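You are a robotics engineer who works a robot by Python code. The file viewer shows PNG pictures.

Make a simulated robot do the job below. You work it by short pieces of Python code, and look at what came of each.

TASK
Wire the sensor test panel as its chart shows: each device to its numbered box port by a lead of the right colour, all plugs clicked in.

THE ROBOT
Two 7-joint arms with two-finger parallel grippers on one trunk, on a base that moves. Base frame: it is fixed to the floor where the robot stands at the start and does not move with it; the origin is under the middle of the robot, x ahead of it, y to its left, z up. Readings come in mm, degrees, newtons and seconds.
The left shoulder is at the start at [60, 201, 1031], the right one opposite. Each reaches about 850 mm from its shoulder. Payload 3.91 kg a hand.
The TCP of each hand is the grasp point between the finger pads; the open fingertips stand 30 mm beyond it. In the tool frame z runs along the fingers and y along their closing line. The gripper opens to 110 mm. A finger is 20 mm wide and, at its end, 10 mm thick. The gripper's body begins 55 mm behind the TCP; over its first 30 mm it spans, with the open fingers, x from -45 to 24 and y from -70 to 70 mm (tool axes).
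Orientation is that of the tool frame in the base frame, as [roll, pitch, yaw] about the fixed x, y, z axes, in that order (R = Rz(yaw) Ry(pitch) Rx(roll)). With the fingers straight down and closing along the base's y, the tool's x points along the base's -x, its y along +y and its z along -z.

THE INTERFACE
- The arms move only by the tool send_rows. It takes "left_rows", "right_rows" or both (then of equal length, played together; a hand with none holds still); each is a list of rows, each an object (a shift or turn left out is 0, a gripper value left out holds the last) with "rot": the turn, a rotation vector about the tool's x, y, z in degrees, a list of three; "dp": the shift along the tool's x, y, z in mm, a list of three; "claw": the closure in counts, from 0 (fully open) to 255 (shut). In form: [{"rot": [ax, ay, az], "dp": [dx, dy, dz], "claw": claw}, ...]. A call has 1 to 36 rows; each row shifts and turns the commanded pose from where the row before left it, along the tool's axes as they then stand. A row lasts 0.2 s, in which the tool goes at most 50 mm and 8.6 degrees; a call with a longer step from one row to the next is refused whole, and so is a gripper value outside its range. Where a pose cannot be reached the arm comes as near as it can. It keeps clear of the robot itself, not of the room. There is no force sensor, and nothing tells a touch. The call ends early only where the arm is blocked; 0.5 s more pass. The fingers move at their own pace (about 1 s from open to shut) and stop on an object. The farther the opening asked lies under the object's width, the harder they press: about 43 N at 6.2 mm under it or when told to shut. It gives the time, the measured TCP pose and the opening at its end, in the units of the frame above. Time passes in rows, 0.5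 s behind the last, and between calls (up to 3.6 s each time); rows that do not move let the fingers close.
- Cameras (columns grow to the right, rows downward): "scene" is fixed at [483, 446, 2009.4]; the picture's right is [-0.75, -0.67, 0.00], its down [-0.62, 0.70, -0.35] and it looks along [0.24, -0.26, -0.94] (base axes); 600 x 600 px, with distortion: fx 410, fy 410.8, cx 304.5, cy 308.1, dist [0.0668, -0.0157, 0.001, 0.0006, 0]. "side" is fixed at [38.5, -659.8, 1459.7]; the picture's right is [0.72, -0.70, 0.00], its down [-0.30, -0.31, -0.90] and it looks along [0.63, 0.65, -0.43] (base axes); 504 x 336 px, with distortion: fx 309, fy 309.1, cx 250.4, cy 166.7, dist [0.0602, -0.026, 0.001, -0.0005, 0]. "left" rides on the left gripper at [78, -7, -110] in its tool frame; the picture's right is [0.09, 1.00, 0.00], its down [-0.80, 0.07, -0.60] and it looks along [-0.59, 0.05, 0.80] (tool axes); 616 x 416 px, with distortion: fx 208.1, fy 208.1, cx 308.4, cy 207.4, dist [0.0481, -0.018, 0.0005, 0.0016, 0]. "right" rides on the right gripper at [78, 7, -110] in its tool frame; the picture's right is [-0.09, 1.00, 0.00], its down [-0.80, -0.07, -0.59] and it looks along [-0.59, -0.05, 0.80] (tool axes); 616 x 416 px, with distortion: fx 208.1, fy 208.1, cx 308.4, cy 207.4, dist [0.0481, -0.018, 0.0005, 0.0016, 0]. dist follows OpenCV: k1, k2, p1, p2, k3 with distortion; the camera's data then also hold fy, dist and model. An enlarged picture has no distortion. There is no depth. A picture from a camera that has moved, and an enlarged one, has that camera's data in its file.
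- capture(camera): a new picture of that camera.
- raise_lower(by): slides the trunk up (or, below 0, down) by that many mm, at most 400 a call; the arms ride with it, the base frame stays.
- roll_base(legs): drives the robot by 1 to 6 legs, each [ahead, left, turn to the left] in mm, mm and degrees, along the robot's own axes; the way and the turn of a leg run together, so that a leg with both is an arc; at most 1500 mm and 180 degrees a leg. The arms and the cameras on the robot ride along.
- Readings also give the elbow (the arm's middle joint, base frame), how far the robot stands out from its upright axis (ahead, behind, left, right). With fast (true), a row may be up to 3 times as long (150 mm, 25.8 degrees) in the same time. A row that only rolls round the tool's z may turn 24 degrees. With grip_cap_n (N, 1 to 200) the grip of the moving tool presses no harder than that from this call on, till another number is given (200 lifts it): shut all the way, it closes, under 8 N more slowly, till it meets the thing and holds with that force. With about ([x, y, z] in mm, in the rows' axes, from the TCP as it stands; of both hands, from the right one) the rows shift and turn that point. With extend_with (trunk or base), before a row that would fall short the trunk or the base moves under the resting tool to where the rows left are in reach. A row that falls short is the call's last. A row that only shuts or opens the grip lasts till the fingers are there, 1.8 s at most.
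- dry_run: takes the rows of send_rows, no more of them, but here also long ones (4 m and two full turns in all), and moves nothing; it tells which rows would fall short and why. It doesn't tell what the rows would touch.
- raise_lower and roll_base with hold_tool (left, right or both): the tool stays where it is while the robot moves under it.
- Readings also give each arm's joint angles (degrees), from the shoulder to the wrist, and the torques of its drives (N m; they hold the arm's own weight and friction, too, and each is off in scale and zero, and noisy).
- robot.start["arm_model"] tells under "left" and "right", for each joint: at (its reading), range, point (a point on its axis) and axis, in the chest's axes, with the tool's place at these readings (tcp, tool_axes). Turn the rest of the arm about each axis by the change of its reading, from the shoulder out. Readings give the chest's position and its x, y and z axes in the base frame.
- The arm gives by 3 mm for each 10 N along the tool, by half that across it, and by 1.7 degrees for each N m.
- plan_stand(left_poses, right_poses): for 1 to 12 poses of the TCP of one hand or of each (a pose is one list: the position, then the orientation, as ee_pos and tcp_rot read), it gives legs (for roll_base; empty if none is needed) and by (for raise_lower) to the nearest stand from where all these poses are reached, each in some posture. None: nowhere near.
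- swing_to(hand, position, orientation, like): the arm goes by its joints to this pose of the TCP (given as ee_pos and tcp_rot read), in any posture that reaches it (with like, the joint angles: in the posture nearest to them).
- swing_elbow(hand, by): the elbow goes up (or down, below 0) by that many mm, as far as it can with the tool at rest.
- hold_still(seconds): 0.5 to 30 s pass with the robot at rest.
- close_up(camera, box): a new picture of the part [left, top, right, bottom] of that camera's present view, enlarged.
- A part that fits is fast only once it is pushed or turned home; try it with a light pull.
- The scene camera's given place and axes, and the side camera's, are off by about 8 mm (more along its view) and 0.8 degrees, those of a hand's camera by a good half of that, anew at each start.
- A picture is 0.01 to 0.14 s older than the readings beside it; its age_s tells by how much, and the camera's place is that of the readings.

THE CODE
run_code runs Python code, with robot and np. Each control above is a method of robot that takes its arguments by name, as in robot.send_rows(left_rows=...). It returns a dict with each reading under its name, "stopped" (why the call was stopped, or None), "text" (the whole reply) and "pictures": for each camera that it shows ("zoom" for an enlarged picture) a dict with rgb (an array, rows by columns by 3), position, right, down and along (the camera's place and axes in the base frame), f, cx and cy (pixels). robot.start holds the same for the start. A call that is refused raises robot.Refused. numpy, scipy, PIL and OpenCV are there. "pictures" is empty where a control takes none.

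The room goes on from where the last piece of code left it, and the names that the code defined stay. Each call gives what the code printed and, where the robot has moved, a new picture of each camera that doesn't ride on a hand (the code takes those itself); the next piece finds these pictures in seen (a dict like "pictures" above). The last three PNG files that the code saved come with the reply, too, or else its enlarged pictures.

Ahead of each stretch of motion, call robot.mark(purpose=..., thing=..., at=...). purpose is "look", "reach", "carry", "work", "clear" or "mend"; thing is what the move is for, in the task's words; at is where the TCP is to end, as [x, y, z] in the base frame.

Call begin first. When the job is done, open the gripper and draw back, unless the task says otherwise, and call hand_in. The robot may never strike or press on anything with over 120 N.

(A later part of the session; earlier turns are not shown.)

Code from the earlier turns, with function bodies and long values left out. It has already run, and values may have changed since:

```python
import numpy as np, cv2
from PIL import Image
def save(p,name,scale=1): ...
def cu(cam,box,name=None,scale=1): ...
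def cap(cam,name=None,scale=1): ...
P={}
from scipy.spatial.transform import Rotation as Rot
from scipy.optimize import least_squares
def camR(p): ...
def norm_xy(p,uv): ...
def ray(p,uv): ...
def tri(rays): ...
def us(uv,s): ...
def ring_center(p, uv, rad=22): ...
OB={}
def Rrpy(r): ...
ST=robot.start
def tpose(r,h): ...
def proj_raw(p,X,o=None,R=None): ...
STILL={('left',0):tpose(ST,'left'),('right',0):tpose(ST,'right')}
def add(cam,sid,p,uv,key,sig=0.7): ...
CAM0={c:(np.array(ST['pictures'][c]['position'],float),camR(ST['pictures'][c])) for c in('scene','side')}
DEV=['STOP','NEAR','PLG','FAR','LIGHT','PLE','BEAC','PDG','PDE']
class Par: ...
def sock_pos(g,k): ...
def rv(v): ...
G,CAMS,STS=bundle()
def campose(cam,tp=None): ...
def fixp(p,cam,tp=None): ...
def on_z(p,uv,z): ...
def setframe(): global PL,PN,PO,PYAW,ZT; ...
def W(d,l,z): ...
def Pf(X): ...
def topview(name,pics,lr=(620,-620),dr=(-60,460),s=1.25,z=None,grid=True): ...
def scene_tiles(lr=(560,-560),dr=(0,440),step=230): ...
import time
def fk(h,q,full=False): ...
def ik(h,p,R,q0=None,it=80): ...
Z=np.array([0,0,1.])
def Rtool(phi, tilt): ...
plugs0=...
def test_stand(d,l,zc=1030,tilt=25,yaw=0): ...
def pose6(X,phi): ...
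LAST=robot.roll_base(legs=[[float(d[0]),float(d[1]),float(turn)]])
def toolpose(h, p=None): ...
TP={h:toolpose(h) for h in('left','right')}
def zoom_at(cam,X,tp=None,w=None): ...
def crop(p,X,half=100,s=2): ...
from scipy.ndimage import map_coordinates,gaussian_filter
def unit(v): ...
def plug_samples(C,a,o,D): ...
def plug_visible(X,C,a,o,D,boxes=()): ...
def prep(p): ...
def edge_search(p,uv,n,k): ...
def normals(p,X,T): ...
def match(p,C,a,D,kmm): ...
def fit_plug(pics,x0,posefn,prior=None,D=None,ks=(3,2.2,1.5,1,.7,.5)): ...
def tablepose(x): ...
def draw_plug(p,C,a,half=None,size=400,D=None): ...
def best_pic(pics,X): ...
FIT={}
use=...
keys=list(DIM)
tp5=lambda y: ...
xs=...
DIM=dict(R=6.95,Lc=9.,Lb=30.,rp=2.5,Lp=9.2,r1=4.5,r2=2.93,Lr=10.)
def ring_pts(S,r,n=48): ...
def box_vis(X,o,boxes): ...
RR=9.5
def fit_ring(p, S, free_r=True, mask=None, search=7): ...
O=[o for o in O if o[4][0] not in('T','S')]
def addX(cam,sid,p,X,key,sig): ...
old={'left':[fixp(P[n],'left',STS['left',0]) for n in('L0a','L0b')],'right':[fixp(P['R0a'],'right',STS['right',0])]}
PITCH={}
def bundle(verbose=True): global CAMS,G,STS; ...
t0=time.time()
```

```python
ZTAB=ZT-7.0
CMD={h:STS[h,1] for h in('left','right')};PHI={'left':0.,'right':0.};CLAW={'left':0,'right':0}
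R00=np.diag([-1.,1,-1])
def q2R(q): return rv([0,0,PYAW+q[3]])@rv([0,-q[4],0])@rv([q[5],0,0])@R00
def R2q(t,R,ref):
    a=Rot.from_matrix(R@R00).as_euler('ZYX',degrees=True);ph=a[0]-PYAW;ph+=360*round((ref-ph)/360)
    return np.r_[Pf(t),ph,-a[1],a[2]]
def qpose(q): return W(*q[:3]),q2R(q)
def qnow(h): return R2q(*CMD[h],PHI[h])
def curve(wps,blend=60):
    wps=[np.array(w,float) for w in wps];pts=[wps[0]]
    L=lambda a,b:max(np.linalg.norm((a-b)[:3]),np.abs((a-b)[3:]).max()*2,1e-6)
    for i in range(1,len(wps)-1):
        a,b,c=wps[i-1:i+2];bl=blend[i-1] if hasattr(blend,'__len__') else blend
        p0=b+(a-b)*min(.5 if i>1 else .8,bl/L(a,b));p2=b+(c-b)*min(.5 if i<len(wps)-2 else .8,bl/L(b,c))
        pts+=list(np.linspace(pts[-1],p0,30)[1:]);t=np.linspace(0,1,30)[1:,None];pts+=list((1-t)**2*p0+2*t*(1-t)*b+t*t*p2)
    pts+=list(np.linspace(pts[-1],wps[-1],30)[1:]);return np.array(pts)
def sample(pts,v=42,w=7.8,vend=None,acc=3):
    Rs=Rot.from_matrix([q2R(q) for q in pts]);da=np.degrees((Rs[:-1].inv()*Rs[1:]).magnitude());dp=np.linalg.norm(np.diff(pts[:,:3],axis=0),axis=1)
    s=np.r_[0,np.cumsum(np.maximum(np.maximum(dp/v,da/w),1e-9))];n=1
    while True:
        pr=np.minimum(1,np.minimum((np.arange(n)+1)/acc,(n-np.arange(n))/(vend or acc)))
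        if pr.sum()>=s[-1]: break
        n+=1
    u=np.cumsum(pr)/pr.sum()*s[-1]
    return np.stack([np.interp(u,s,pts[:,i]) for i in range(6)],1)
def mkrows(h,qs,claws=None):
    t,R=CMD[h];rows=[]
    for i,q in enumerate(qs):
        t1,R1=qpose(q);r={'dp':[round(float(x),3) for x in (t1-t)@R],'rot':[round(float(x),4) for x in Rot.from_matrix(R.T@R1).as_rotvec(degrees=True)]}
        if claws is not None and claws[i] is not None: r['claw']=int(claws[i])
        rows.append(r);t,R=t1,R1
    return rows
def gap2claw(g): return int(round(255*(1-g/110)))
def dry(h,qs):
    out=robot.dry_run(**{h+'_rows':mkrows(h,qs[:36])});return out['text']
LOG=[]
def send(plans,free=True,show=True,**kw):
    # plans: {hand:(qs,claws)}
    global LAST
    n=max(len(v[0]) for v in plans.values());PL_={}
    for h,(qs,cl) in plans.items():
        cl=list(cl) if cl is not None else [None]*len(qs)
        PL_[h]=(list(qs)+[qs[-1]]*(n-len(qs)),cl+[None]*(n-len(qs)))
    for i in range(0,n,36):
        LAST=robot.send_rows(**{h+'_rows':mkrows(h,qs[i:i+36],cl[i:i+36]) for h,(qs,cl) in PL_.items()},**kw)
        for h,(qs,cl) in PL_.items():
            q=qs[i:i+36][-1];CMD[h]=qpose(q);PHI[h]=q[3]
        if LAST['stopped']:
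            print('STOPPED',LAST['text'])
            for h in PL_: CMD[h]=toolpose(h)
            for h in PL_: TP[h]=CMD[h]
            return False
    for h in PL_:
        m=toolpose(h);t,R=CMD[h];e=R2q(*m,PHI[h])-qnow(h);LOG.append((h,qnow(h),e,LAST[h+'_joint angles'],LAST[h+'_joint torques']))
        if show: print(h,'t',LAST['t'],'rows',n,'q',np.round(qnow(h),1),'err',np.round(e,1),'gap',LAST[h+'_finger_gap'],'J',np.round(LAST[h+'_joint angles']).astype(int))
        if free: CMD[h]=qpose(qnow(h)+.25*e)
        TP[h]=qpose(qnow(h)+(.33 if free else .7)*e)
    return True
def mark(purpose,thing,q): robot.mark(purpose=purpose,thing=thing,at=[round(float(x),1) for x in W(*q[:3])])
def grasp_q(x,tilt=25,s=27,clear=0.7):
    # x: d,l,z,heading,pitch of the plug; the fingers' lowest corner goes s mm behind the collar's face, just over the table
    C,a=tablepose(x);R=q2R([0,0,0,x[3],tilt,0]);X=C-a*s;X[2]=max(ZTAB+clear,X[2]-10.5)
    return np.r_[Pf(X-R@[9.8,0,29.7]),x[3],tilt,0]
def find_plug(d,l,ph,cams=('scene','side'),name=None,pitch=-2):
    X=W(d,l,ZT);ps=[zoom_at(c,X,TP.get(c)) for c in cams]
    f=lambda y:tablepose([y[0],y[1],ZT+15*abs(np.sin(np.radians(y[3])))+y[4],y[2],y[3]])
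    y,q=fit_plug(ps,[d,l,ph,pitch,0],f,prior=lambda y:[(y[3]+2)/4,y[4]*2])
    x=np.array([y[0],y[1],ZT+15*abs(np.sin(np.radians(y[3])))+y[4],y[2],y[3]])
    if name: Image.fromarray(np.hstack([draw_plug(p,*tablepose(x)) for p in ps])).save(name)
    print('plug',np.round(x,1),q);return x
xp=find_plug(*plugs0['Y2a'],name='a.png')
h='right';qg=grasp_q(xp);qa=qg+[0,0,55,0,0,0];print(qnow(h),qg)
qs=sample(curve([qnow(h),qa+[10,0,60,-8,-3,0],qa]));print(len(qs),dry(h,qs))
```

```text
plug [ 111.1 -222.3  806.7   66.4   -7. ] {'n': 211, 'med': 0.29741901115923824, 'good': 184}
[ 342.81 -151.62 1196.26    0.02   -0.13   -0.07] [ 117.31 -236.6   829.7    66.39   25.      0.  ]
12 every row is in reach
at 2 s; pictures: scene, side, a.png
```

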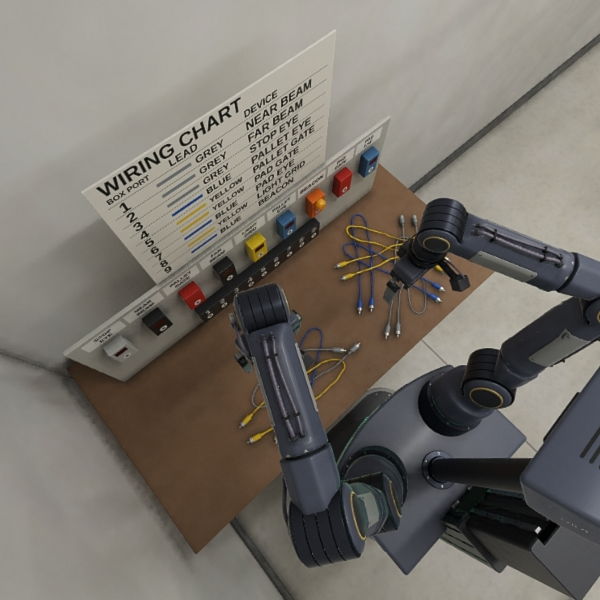

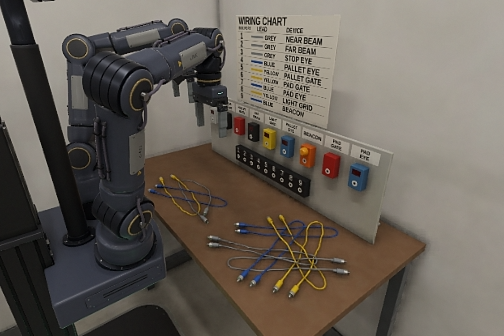

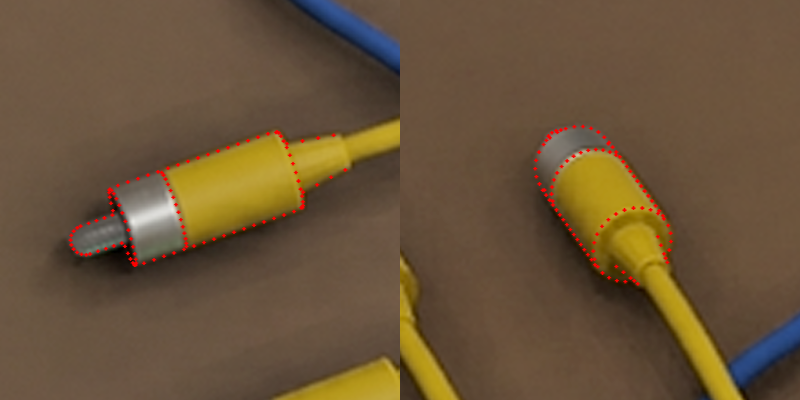

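```python
def boxpts(lo,hi,n=(3,5,3)): return np.array(np.meshgrid(*[np.linspace(a,b,k) for a,b,k in zip(lo,hi,n)])).reshape(3,-1).T
def hand_pts(gap):
    f=[boxpts([-10,sg*gap/2,5],[10,sg*(gap/2+10),30],(2,2,3)) for sg in(1,-1)]+[boxpts([-12,sg*gap/2,-55],[12,sg*(gap/2+17),5],(2,2,7)) for sg in(1,-1)]
    a=np.linspace(0,2*np.pi,12,endpoint=False)
    body=[boxpts([-25,-70,-110],[25,70,-55],(3,13,4)),boxpts([-47,-30,-120],[-25,30,-65],(2,7,4)),boxpts([62,-28,-140],[100,28,-95],(2,3,3))]+[np.stack([50*np.cos(a),50*np.sin(a),0*a+z],1) for z in(-125,-160,-205,-245)]
    return np.vstack(f),np.vstack(body)
DONE=[]
def sockf(k): return Pf(sock_pos(G,k))
def clearance(qs,gap=28,skip=None):
    F,B=hand_pts(gap);best={}
    def up(k,v,i):
        if k not in best or v<best[k][0]: best[k]=(round(float(v),1),i)
    for i,q in enumerate(qs):
        t,R=qpose(q)
        for nm,Pt in(('fing',F),('body',B)):
            X=t+Pt@R.T;d=-(X-PO)@PN;l=(X-PO)@PL;z=X[:,2]
            up(nm+'-panel',d.min(),i);up(nm+'-table',z.min()-ZTAB,i)
            b=sockf('BEAC');up('dome',np.hypot(np.maximum(d-22,0),np.maximum(np.hypot(l-b[1],z-b[2]-32)-15,0)).min(),i)
            for k in DONE:
                if k==skip: continue
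                s=sockf(k);up('plugs',(np.hypot(np.maximum(d-55,0),np.hypot(l-s[1],z-s[2]))-7).min(),i)
    return best
print(clearance(list(qs)+[qg]))
mark('reach','yellow lead, first plug',qg)
send({h:(qs,[gap2claw(30)]+[None]*(len(qs)-1))})
cap('right','b.png',2)
xh=find_plug(xp[0],xp[1],xp[3],cams=('right',),name='a.png',pitch=xp[4])
```

```text
{'fing-panel': (83.7, 11), 'fing-table': (0.3, 12), 'dome': (72.0, 9), 'body-panel': (53.4, 11), 'body-table': (71.0, 12)}
right t 5.8 rows 12 q [ 117.3 -236.6  884.7   66.4   25.     0. ] err [-0.8  1.1 -0.   0.   0.2 -0. ] gap 30.8 J [ 21  42  14  83  -5  47 -77]
plug [ 110.4 -220.3  806.6   66.6   -5.3] {'n': 95, 'med': 0.2963592595862261, 'good': 81}
at 6 s; pictures: scene, side, b.png, a.png
```

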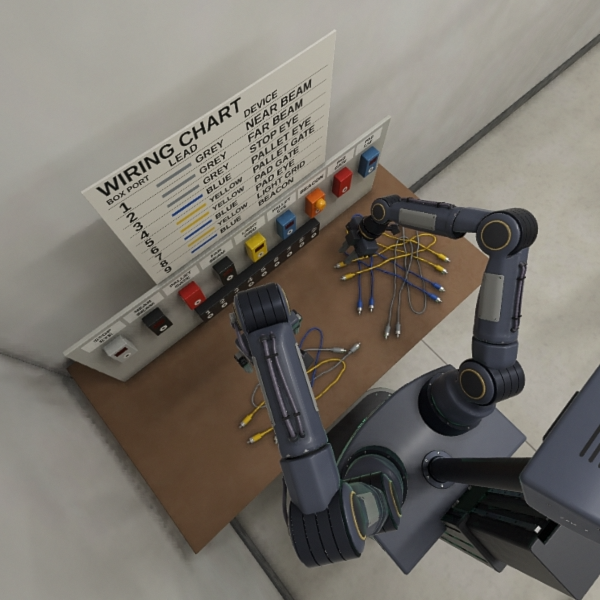

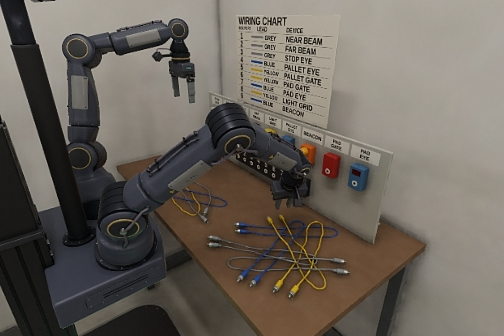

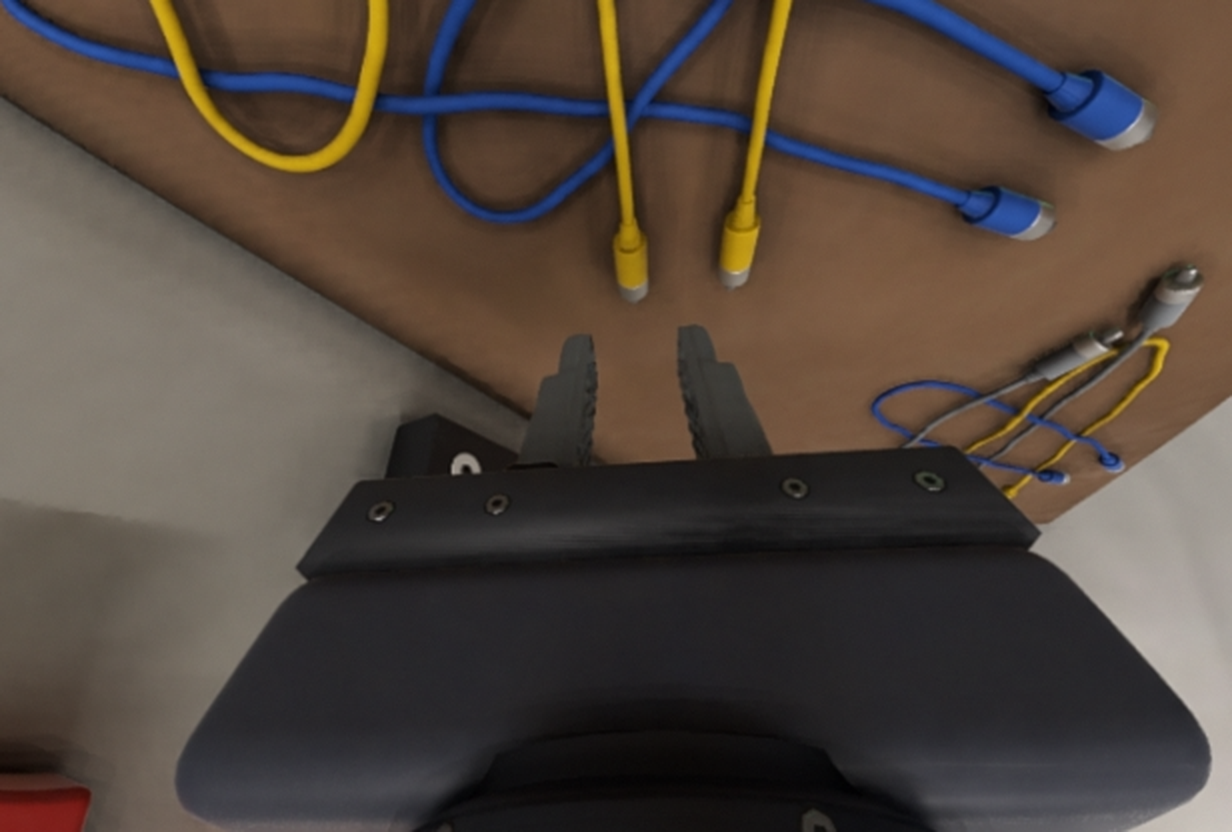

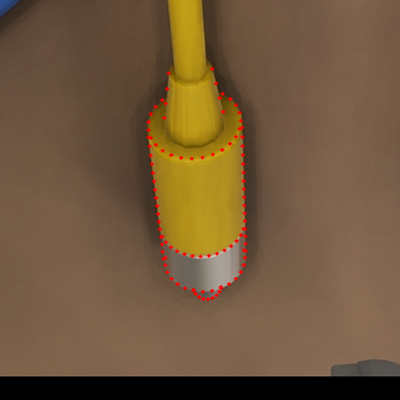

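```python
def add_still_plugs(h,names,sid=None):
    sid=(h,max(k[1] for k in STILL if k[0]==h)+1);STILL[sid]=TP[h];tiles=[]
    for k in names:
        X=G(('T',k))+[0,0,ZT];d,l,z=Pf(X);ph=FIT[k]['scene'][1][2];p=zoom_at(h,X,TP[h])
        x,q=fit_plug([p],[d,l,ph,PITCH[k]],lambda y:tablepose([y[0],y[1],z,y[2],y[3]]),prior=lambda y:[(y[3]-PITCH[k])*2,(y[2]-ph)],ks=(3,2,1.2,.7,.5,.4))
        print(k,np.round(x-[d,l,ph,PITCH[k]],1),q);tiles.append(draw_plug(p,*tablepose([x[0],x[1],z,x[2],x[3]]),size=300))
        if q['good']>=50: addX(h,sid,p,W(x[0],x[1],z),('T',k),0.9)
    Image.fromarray(np.hstack(tiles)).save('a.png');return sid
sid=add_still_plugs('right',['Y2a','Y2b','B1a','B1b','G3b'])
bundle();TP['right']=STS[sid];ZTAB=ZT-7
print(R2q(*TP['right'],66)-qnow('right'))
xh=find_plug(xp[0],xp[1],xp[3],cams=('right',),pitch=xp[4])
```

```text
Y2a [-0.6  2.2 -2.8  0.7] {'n': 95, 'med': 0.23233446037256478, 'good': 86}
Y2b [-0.4  2.4 -1.9  0.4] {'n': 91, 'med': 0.2746915231878113, 'good': 79}
B1a [-0.1  2.3  1.7  1.7] {'n': 95, 'med': 0.3187612857641754, 'good': 77}
B1b [0.  2.2 1.2 1.6] {'n': 93, 'med': 0.3431341370586181, 'good': 71}
G3b [-0.4  1.7 -0.2  0.4] {'n': 88, 'med': 0.5286585103557984, 'good': 68}
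rms 0.37098663022291745 med 0.1898471012866647
scene [-5.25  9.25 11.52 -0.61  0.81 -0.2 ] [1.16 1.1  0.82 0.05 0.05 0.06]
side [ 2.65  1.12 -0.86 -0.2   0.09 -0.27] [1.09 0.91 0.79 0.04 0.06 0.05]
left [-0.6   2.42  6.85  0.26  0.25 -0.24] [0.15 0.33 0.68 0.08 0.05 0.03]
right [-5.78  3.37 -0.13 -0.1  -0.7  -0.15] [0.08 0.33 0.7  0.08 0.05 0.03]
('st', ('left', 0)) [-0.14  1.12  0.11  0.02 -0.01  0.02] [0.6  0.63 0.51 0.05 0.08 0.06]
('st', ('right', 0)) [ 0.55 -0.03 -0.27  0.    0.01  0.1 ] [0.62 0.64 0.61 0.07 0.08 0.07]
('st', ('left', 1)) [-0.24 -0.02  0.14  0.    0.   -0.04] [0.55 0.52 0.47 0.04 0.07 0.06]
('st', ('right', 1)) [ 0.03 -0.04  0.47 -0.01  0.04 -0.07] [0.48 0.51 0.45 0.04 0.07 0.05]
('st', ('right', 2)) [-0.2  -1.07 -0.36  0.05  0.04  0.02] [0.54 0.68 0.53 0.09 0.09 0.07]
panel [907.43 134.55  -6.67 873.38 998.48  50.   104.99   0.03   0.01] [0.59 0.61 0.06 0.82 0.8  0.02 0.03 0.06 0.15]
ztip [805.45] [0.75]
fc [ 9.61 55.27 29.61] [0.09 0.24 0.4 ]
scr [ 23.88  44.86  24.62 -64.12] [0.71 0.66 0.36 0.81]
[]
[-0.19 -0.74 -0.36  0.    0.1   0.06]
plug [ 110.8 -222.1  806.7   66.6   -5.3] {'n': 93, 'med': 0.27695301746840034, 'good': 82}
at 6 s; pictures: a.png
```

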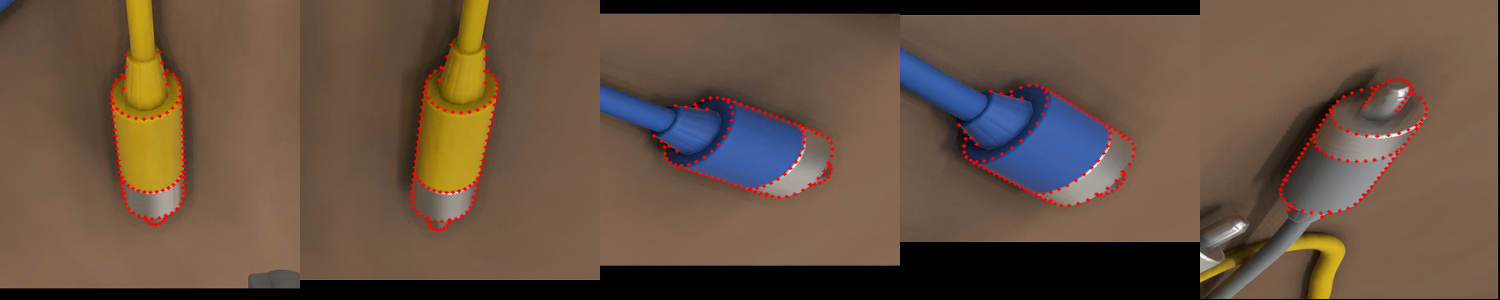

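```python
def descend_close(h,x,thing,tilt=25,s=27,clear=0.7):
    CMD[h]=TP[h];q0=qnow(h);qg=grasp_q(x,tilt,s,clear);qg[3]+=360*round((q0[3]-qg[3])/360)
    qs=list(sample(curve([q0,qg+[0,0,min(22,(q0[2]-qg[2])/2),0,0,0],qg],blend=12),v=24,acc=2,vend=3))
    mark('reach',thing,qg)
    return send({h:(qs+[qg],[None]*len(qs)+[255])},free=False)
def finger_boxes(h,tp=None,gap=None):
    t,R=TP[h] if tp is None else tp;g=(LAST[h+'_finger_gap'] if gap is None else gap)/2;B=[]
    for lo,hi in(([-10.6,g-.3,-60],[10.6,g+11,30.5]),([-13,g+1,-60],[13,g+18,5])):
        B.append((t,R,np.array(lo),np.array(hi)));B.append((t,R,np.array([lo[0],-hi[1],lo[2]]),np.array([hi[0],-lo[1],hi[2]])))
    B.append((t,R,np.array([-45,-75,-130.]),np.array([25,75,-54.])))
    return B
def inhand_pose(y):  # collar face x,y,z in the tool frame; angle of the axis from the tool's -x toward +z; yaw toward +y
    b,c=np.radians(y[3]),np.radians(y[4]);return np.array(y[:3]),np.array([-np.cos(b)*np.cos(c),np.sin(c),np.sin(b)*np.cos(c)])
def to_inhand(tp,C,a):
    c=(C-tp[0])@tp[1];v=a@tp[1];return np.r_[c,np.degrees(np.arctan2(v[2],-v[0])),np.degrees(np.arcsin(v[1]))]
HOLD={}
def measure_held(h,y0=None,name='a.png',extra=(),sig=(2.,1,2.,4,2),ks=(1.5,1,.7,.5,.35,.3)):
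    t,R=TP[h];y0=HOLD[h] if y0 is None else y0
    def f(y): c,a=inhand_pose(y);return t+R@c,R@a
    C,a=f(y0);ps=[zoom_at(c,C-a*14,TP.get(c)) for c in(h,)+tuple(extra)]
    for p in ps: p['boxes']=finger_boxes(h,gap=14)
    y,q=fit_plug(ps,y0,f,prior=lambda y:(y-y0)/np.array(sig),ks=ks)
    print('held',np.round(y,2),'change',np.round(y-y0,2),q)
    im=np.hstack([draw_plug(p,*f(y),size=560,half=26*p['f']/((C-p['position'])@p['along'])) for p in ps])
    if name: Image.fromarray(im).save(name)
    HOLD[h]=y;return y,im
descend_close(h,xh,'yellow lead, first plug')
HOLD[h]=to_inhand(TP[h],*tablepose(xh));print(HOLD[h])
measure_held(h)
save(zoom_at('side',TP[h][0]),'b.png',2)
```

```text
right t 7.7 rows 5 q [ 117.  -236.4  830.2   66.6   25.     0. ] err [-0.6  0.6  1.  -0.3 -0.2 -0. ] gap 12.7 J [ 23  47  13  83  -6  41 -78]
[-16.47   0.33  35.83  30.21   0.21]
held [-16.37   0.03  34.49  31.15  -0.11] change [ 0.1  -0.3  -1.34  0.94 -0.32] {'n': 61, 'med': 0.3275970870751857, 'good': 53}
at 10 s; pictures: scene, side, a.png, b.png
```

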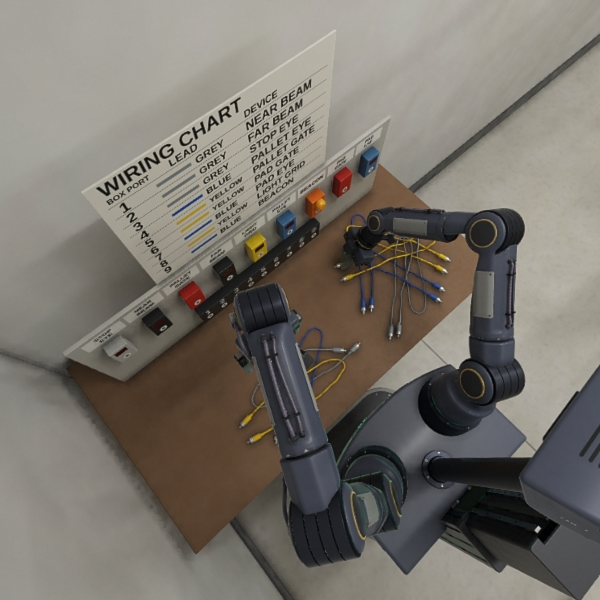

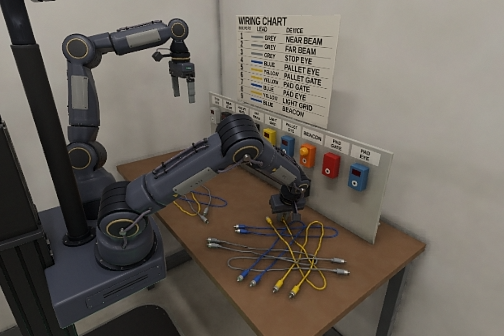

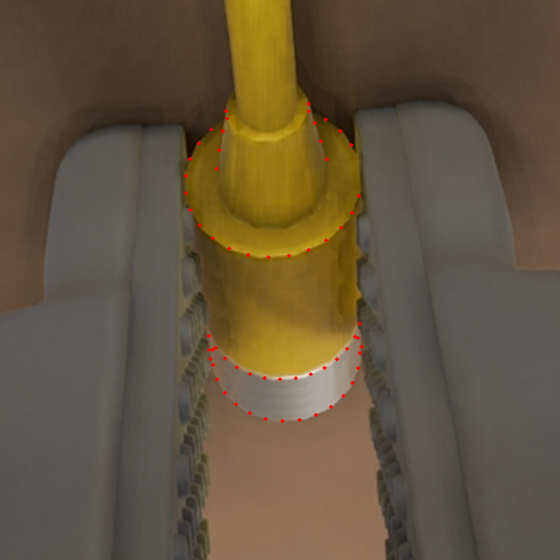

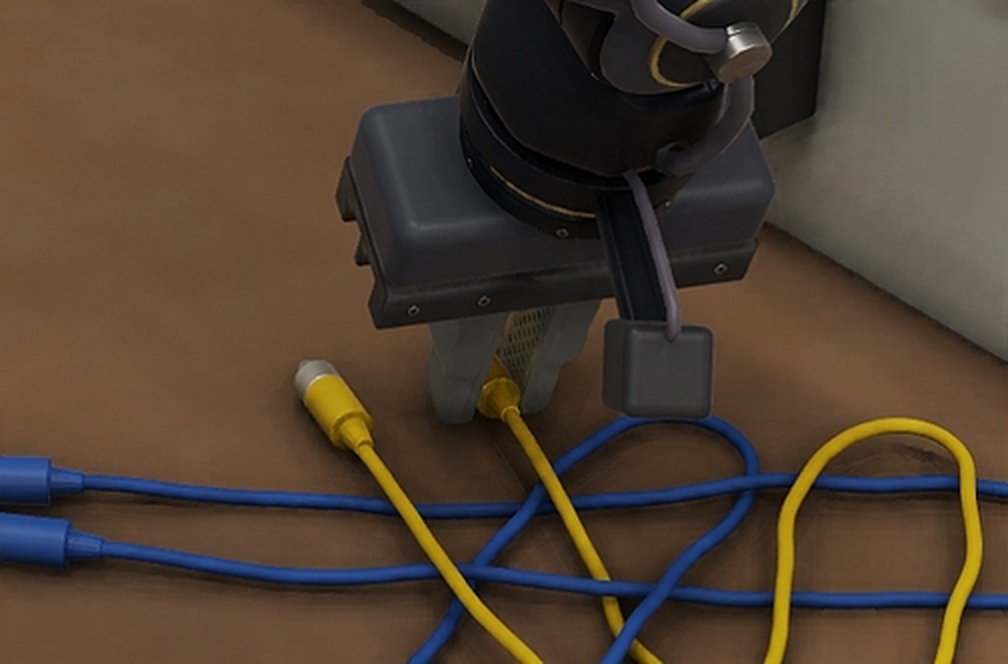

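```python
def insert_q(h,k,D,roll=0,phi0=0,y=None):
    c,a=inhand_pose(HOLD[h] if y is None else y)
    e2=unit(np.array([0,1.,0])-a*a[1]);A=np.stack([a,e2,np.cross(a,e2)],1)
    l2=Rot.from_rotvec(PN*np.radians(roll)).apply(PL);B=np.stack([PN,l2,np.cross(PN,l2)],1)
    R=B@A.T;return R2q(sock_pos(G,k)-PN*D-R@c,R,phi0)
qi=insert_q(h,'6',28);q0=qnow(h);print(qi)
qs=sample(curve([q0,q0+[0,12,35,0,0,0],qi+[35,-15,0,14,0,0],qi],blend=[25,40]),v=32)
print(len(qs),clearance(qs,14),dry(h,qs))
mark('carry','yellow lead to box port 6',qi)
send({h:(qs,None)})
cap(h,'b.png',2)
y,im=measure_held(h)
```

```text
[ 59.85 -50.09 894.42   0.11  31.15   0.  ]
12 {'fing-panel': (35.7, 11), 'fing-table': (9.8, 0), 'dome': (65.7, 4), 'body-panel': (53.0, 0), 'body-table': (80.5, 0)} every row is in reach
right t 16.4 rows 12 q [ 59.9 -50.1 894.4   0.1  31.2   0. ] err [ 1.3  0.4  1.3  0.2 -0.  -0.2] gap 12.8 J [-42  57 -39  86   8  20  12]
held [-16.54   0.05  35.    31.15   0.15] change [-0.17  0.03  0.52 -0.    0.26] {'n': 61, 'med': 0.3656157104725257, 'good': 55}
at 17 s; pictures: scene, side, b.png, a.png
```

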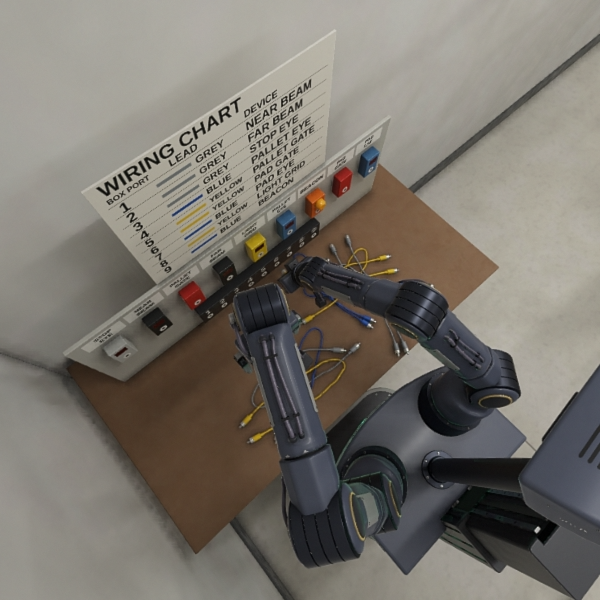

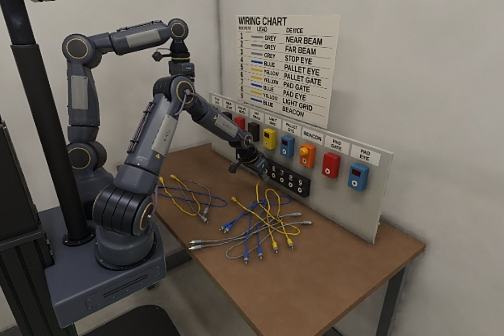

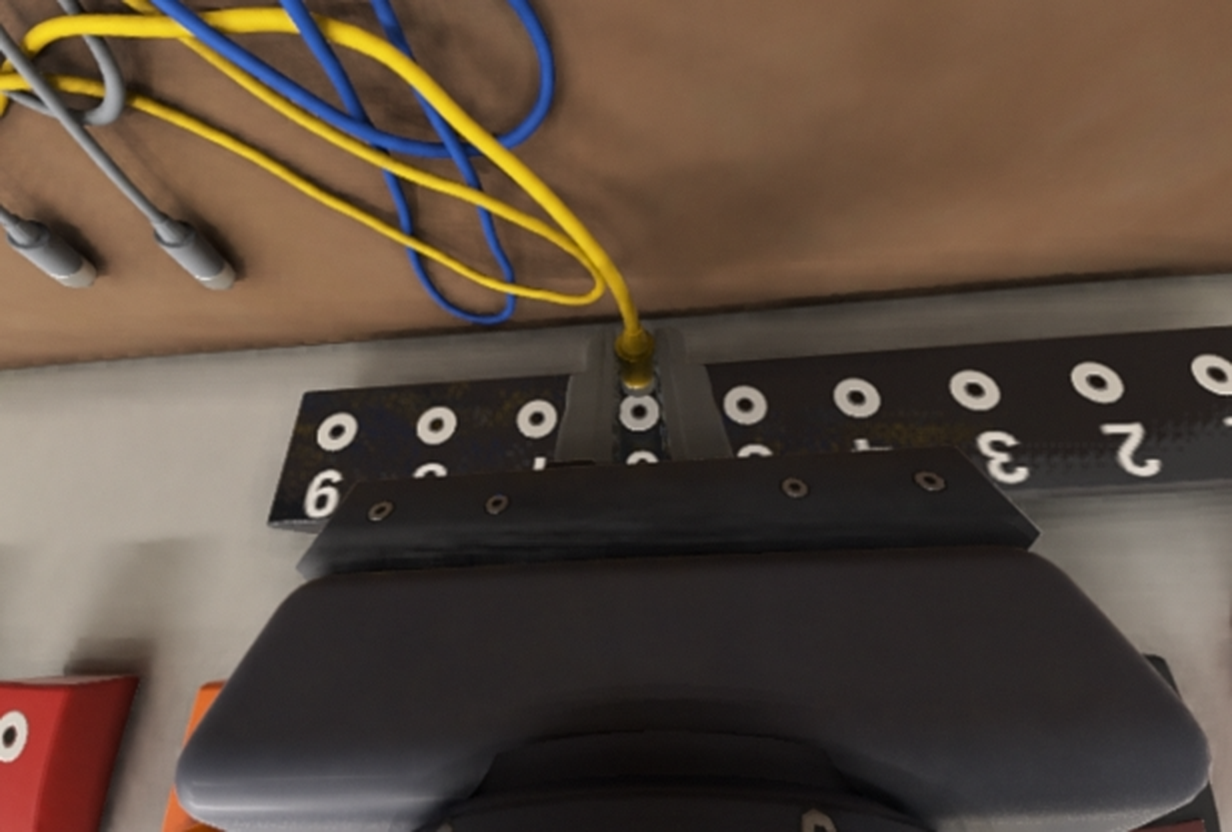

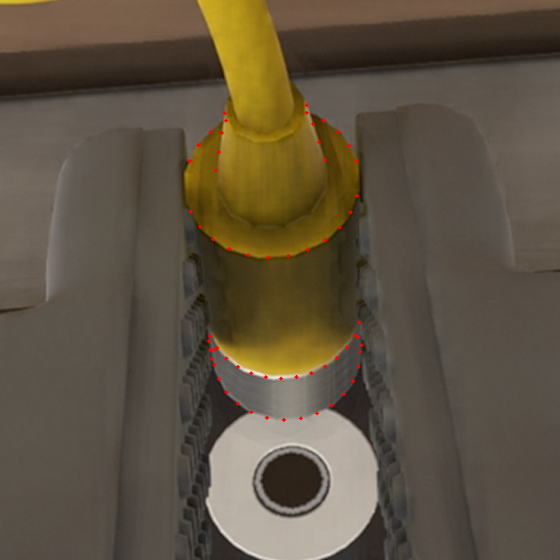

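```python
def ring_obs(h,ks,verbose=True):
    out=[];fb=finger_boxes(h,gap=max(14,LAST[h+'_finger_gap']))
    base=fixp(ST['pictures'][h],h,TP[h])
    for k in ks:
        S=sock_pos(G,k);u=proj_raw(base,S)[0]
        if (S-base['position'])@base['along']<30 or not(25<u[0]<591 and 15<u[1]<400): continue
        if not box_vis(S[None],base['position'],fb)[0]: continue
        p=zoom_at(h,S,TP[h]);p['boxes']=fb
        f=fit_ring(p,S,search=4.2)
        if f is None: continue
        if verbose: print('  ring',k,np.round(Pf(f[0])-Pf(S),2)[1:],'r%.2f n%d'%(f[1],f[2]))
        if f[2]>=22 and abs(f[1]-9.5)<.35: out.append((k,p,f[0],f[1],f[2]))
    return out
def locate(h,obs,main=None):
    t0,R0=TP[h]
    def pose(x): return t0+x[:3],rv(x[3:])@R0
    def res(x):
        tp=pose(x);r=[]
        for k,p,X,rad,n in obs:
            q=fixp(p,h,tp);S=sock_pos(G,k)
            r+=list((proj_raw(q,S)-proj_raw(p,X))[0]/(0.25 if k==main else .5))
            r.append(((S-q['position'])@q['along']-(X-p['position'])@p['along']*9.5/rad)/1.0)
        return np.r_[r,x[:3]/1.0,x[3:]/.15]
    s=least_squares(res,np.zeros(6),loss='soft_l1',f_scale=2)
    TP[h]=pose(s.x);print('locate: shift (d,l,z)',np.round([-s.x[:3]@PN,s.x[:3]@PL,s.x[2]],2),'rot',np.round(s.x[3:],2),'rms',np.round(np.sqrt(np.mean(s.fun[:-6]**2)),2))
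def held_world(h):
    t,R=TP[h];c,a=inhand_pose(HOLD[h]);return t+R@c,R@a
def report(h,k):
    C,a=held_world(h);S=sock_pos(G,k);f=Pf(C)-Pf(S);tip=Pf(C+a*9.2)-Pf(S)
    print('face (d,l,z)',np.round(f,2),'tip',np.round(tip,2),'yaw %.1f pitch %.1f'%(np.degrees(np.arcsin(a@PL)),np.degrees(np.arcsin(a[2]))));return f
def add_still_rings(h,obs):
    sid=(h,max(k[1] for k in STILL if k[0]==h)+1);STILL[sid]=TP[h]
    for k,p,X,r,n in obs: addX(h,sid,p,X,('S',k),0.5)
    return sid
obs6=ring_obs(h,list('123456789')+DEV)
sid=add_still_rings(h,obs6);bundle();ZTAB=ZT-7
locate(h,obs6,'6');report(h,'6')
y,im=measure_held(h,extra=('side',));report(h,'6')
```

```text
ring 2 [-2.25  1.66] r9.44 n48
  ring 3 [-1.71  1.61] r9.45 n48
  ring 4 [-1.19  1.54] r9.44 n48
  ring 5 [-0.71  1.46] r9.43 n30
  ring 6 [-0.21  1.46] r9.42 n33
  ring 7 [0.18 1.27] r9.41 n28
  ring 8 [0.58 1.26] r9.45 n48
  ring 9 [0.96 1.23] r9.45 n48
rms 0.36571757843295977 med 0.17530321665905008
scene [-5.13  9.18 11.14 -0.6   0.8  -0.18] [1.14 1.08 0.82 0.05 0.05 0.05]
side [ 2.42  0.97 -1.1  -0.19  0.11 -0.28] [1.06 0.91 0.79 0.04 0.05 0.05]
left [-0.59  2.45  6.5   0.24  0.25 -0.24] [0.15 0.33 0.74 0.08 0.05 0.03]
right [-5.8   3.4  -0.5  -0.12 -0.69 -0.15] [0.08 0.34 0.77 0.08 0.04 0.03]
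('st', ('left', 0)) [-0.    1.08  0.11  0.02 -0.01  0.01] [0.59 0.6  0.5  0.05 0.08 0.06]
('st', ('right', 0)) [ 0.65 -0.04 -0.21 -0.    0.01  0.08] [0.62 0.63 0.6  0.07 0.08 0.06]
('st', ('left', 1)) [-0.   -0.12  0.24  0.01  0.   -0.05] [0.53 0.46 0.44 0.04 0.07 0.06]
('st', ('right', 1)) [ 0.22 -0.14  0.54 -0.01  0.04 -0.09] [0.46 0.46 0.43 0.04 0.07 0.05]
('st', ('right', 2)) [ 0.07 -0.97 -0.16  0.05  0.04  0.01] [0.51 0.68 0.48 0.09 0.09 0.06]
('st', ('right', 3)) [-1.13  0.18 -0.41 -0.04  0.01  0.05] [0.55 0.49 0.5  0.03 0.1  0.06]
panel [907.61 134.36  -6.69 873.9  999.    50.   105.     0.02  -0.04] [0.61 0.51 0.05 0.75 0.75 0.02 0.03 0.06 0.14]
ztip [805.86] [0.73]
fc [ 9.63 55.38 29.56] [0.09 0.28 0.42]
scr [ 23.94  44.97  24.68 -64.33] [0.7  0.67 0.37 0.82]
[]
locate: shift (d,l,z) [ 1.13  0.03 -0.42] rot [-0.04  0.02  0.05] rms 0.46
face (d,l,z) [29.66  0.48 -0.53] tip [20.46  0.54 -0.54] yaw 0.4 pitch -0.0
held [-17.1    0.02  35.67  30.86   0.08] change [-0.56 -0.03  0.67 -0.3  -0.08] {'n': 97, 'med': 0.3728808953887306, 'good': 88}
face (d,l,z) [28.84  0.45 -0.82] tip [19.64  0.5  -0.77] yaw 0.3 pitch 0.3
at 17 s; pictures: a.png
```

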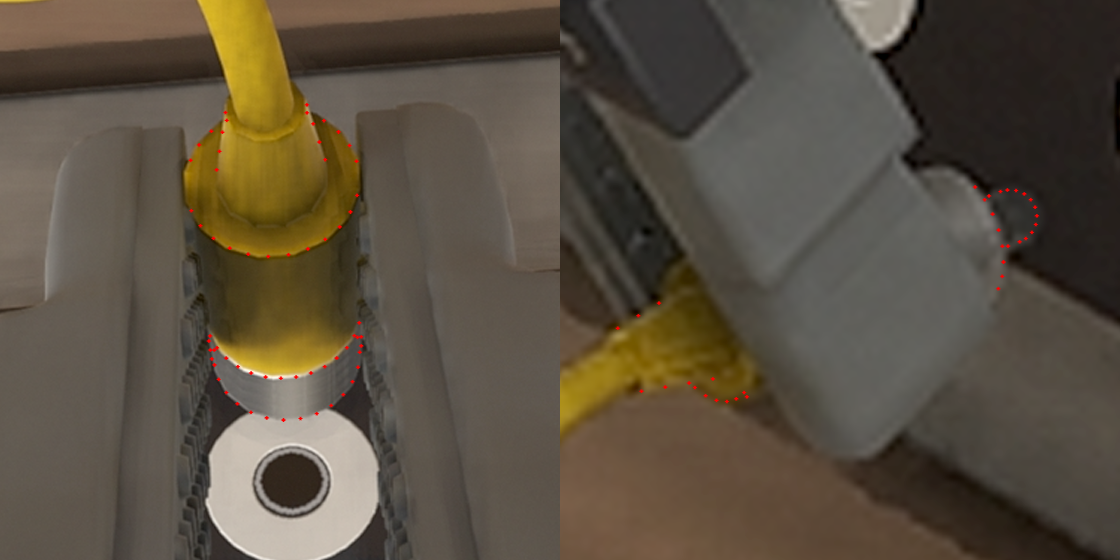

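```python
def jac_force(h,tq1,tq0):
    q=np.array(LAST[h+'_joint angles']);t,R,pts,axs=fk(h,q,True);J=np.cross(axs,(t-pts)/1000)
    F=np.linalg.lstsq(J,np.array(tq1)-np.array(tq0),rcond=None)[0];F=np.array(LAST['chest axes']).T@F
    return np.round([F@PN,F@PL,F[2]],1)
def push(h,k,thing,over=3.,roll=0):
    CMD[h]=TP[h];q0=qnow(h);D0=(sock_pos(G,k)-held_world(h)[0])@PN
    Ds=[d for d in(21,15,11,7,3.5,0.5) if d<D0-3]+[-over/2,-over,-over]
    qs=[insert_q(h,k,d,roll,q0[3]) for d in Ds]
    mark('work',thing,qs[-1]);tq0=LAST[h+'_joint torques']
    ok=send({h:(qs,None)},free=False);print('force by torques (n,l,z)',jac_force(h,LAST[h+'_joint torques'],tq0));return ok
def look(h,k,name='a.png',extra=()):
    row=DEV if k in DEV else list('123456789');i=row.index(k)
    ks=[x for j,x in enumerate(row) if j!=i and abs(j-i)<=4]
    obs=ring_obs(h,[x for x in ks if x not in DONE],verbose=False);print('rings',[o[0] for o in obs])
    if len(obs)>=2: locate(h,obs)
    y,im=measure_held(h,name=name,extra=extra);return report(h,k)
push(h,'6','yellow plug into box port 6')
look(h,'6',extra=('side',))
```

```text
right t 18.4 rows 9 q [ 30.  -50.  895.8  -0.1  30.9   0. ] err [ 1.6  0.3  0.8  0.  -0.2 -0.2] gap 12.8 J [-38  60 -38  78   8  25  12]
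force by torques (n,l,z) [6.  0.3 0.5]
rings ['2', '3', '4', '5', '7', '8', '9']
locate: shift (d,l,z) [ 1.87 -0.05 -0.28] rot [-0.09  0.03 -0.12] rms 0.38
held [-16.84  -0.11  36.05  31.64  -0.2 ] change [ 0.26 -0.13  0.37  0.79 -0.28] {'n': 95, 'med': 0.5525514646086092, 'good': 71}
face (d,l,z) [ 0.08 -0.13 -0.24] tip [-9.12 -0.21 -0.4 ] yaw -0.5 pitch -0.9
at 21 s; pictures: scene, side, a.png
```

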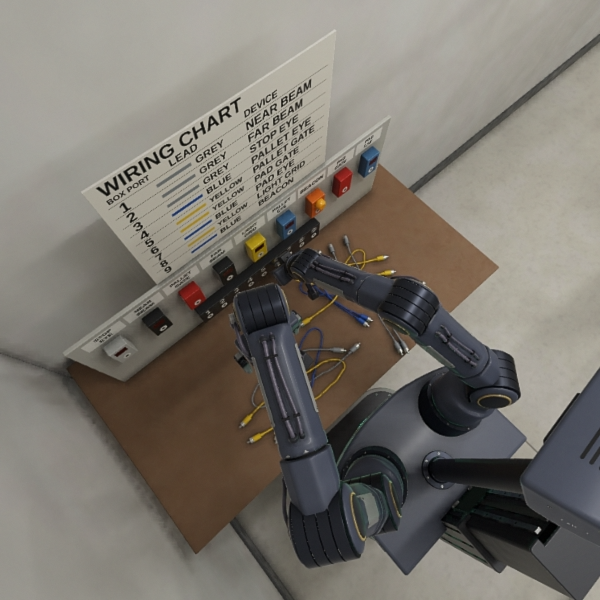

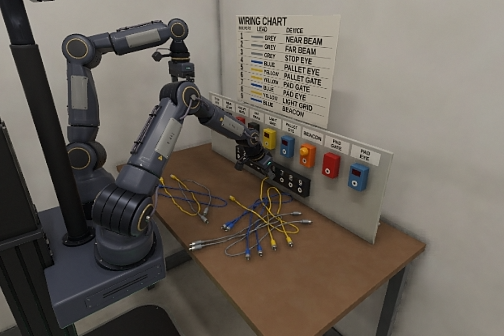

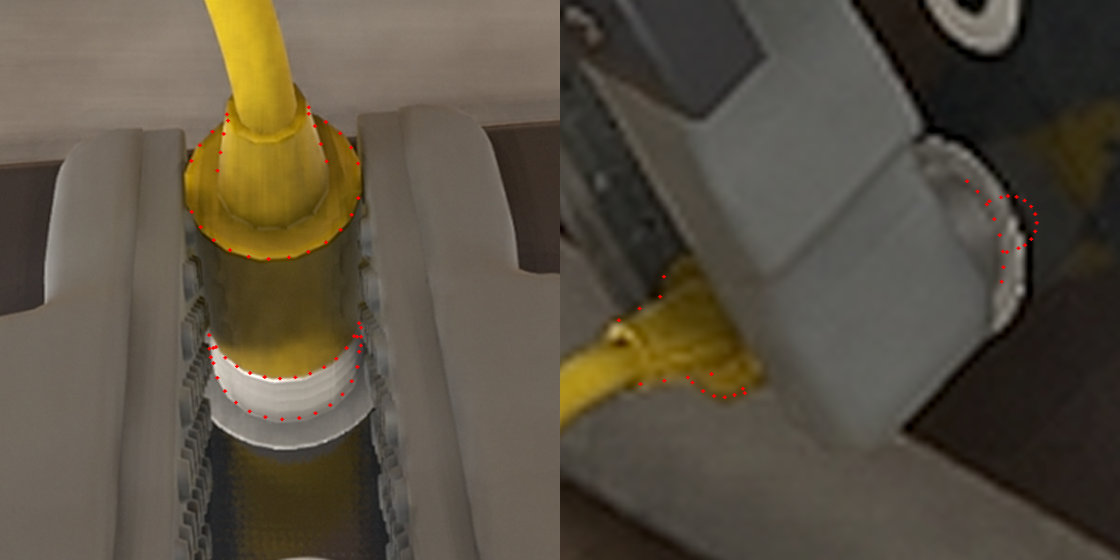

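```python
def pull(h,k,thing,by=5.):
    q0=qnow(h);qs=[q0+[by*f,0,0,0,0,0] for f in(.6,1)]
    mark('work',thing,qs[-1]);tq0=LAST[h+'_joint torques']
    ok=send({h:(qs,None)},free=False);print('force change by torques (n,l,z)',jac_force(h,LAST[h+'_joint torques'],tq0));return ok
pull(h,'6','light pull on the yellow plug in box port 6',5.2)
look(h,'6',extra=('side',))
```

```text
right t 21.9 rows 2 q [ 35.2 -50.  895.8  -0.1  30.9   0. ] err [-3.1  0.3 -0.3  0.   0.4 -0.1] gap 12.8 J [-39  60 -38  79   8  24  12]
force change by torques (n,l,z) [-8.7 -0.7 -0.5]
rings ['2', '3', '4', '5', '7', '8', '9']
locate: shift (d,l,z) [ 0.2  -0.11  0.21] rot [-0.03  0.   -0.09] rms 0.55
held [-16.79  -0.23  36.07  31.67  -0.37] change [ 0.05 -0.12  0.02  0.03 -0.17] {'n': 94, 'med': 0.47968965895847276, 'good': 65}
face (d,l,z) [ 0.19 -0.28 -0.32] tip [-9.01 -0.37 -0.41] yaw -0.6 pitch -0.6
at 26 s; pictures: scene, side, a.png
```

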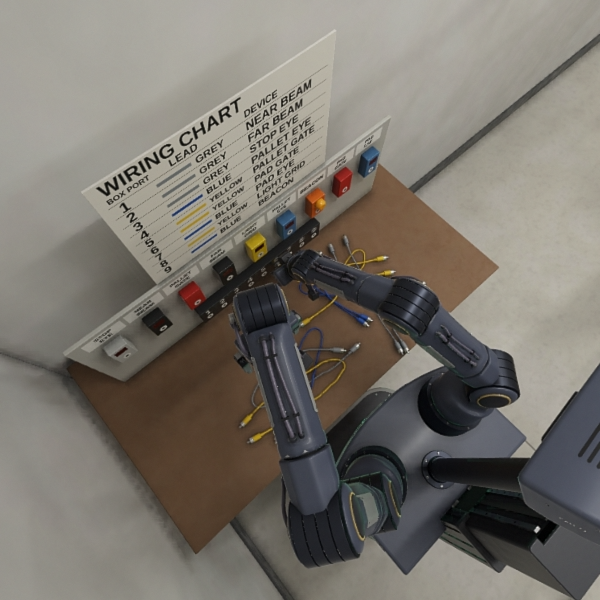

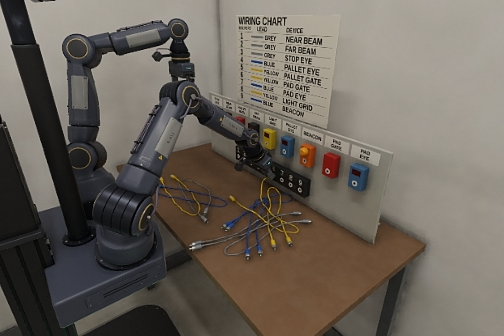

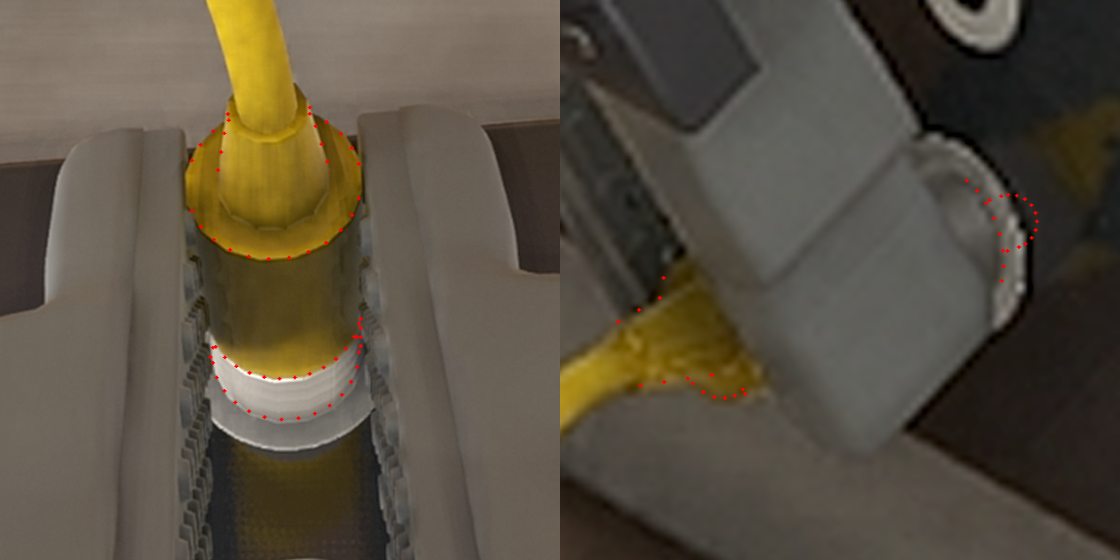

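```python
def side_tiles(lr=(560,-560),dr=(0,440),step=230):
    base=fixp(cap('side'),'side'); pics=[base]
    nl=int(np.ceil((lr[0]-lr[1])/step));nd=int(np.ceil((dr[1]-dr[0])/step))
    for j in range(nd):
        for i in range(nl):
            X=W(dr[0]+(j+.5)*(dr[1]-dr[0])/nd,lr[0]-(i+.5)*(lr[0]-lr[1])/nl,ZT);pics.append(zoom_at('side',X,w=120))
    return pics
def survey(lr=(150,-520),dr=(-30,460),s=2.0,side=True):
    topview('a.png',scene_tiles(lr,dr),lr=lr,dr=dr,s=s)
    if side: topview('b.png',side_tiles(lr,dr,180),lr=lr,dr=dr,s=s)
DONE.append('6')
survey()
```

```text
at 37 s; pictures: a.png, b.png
```

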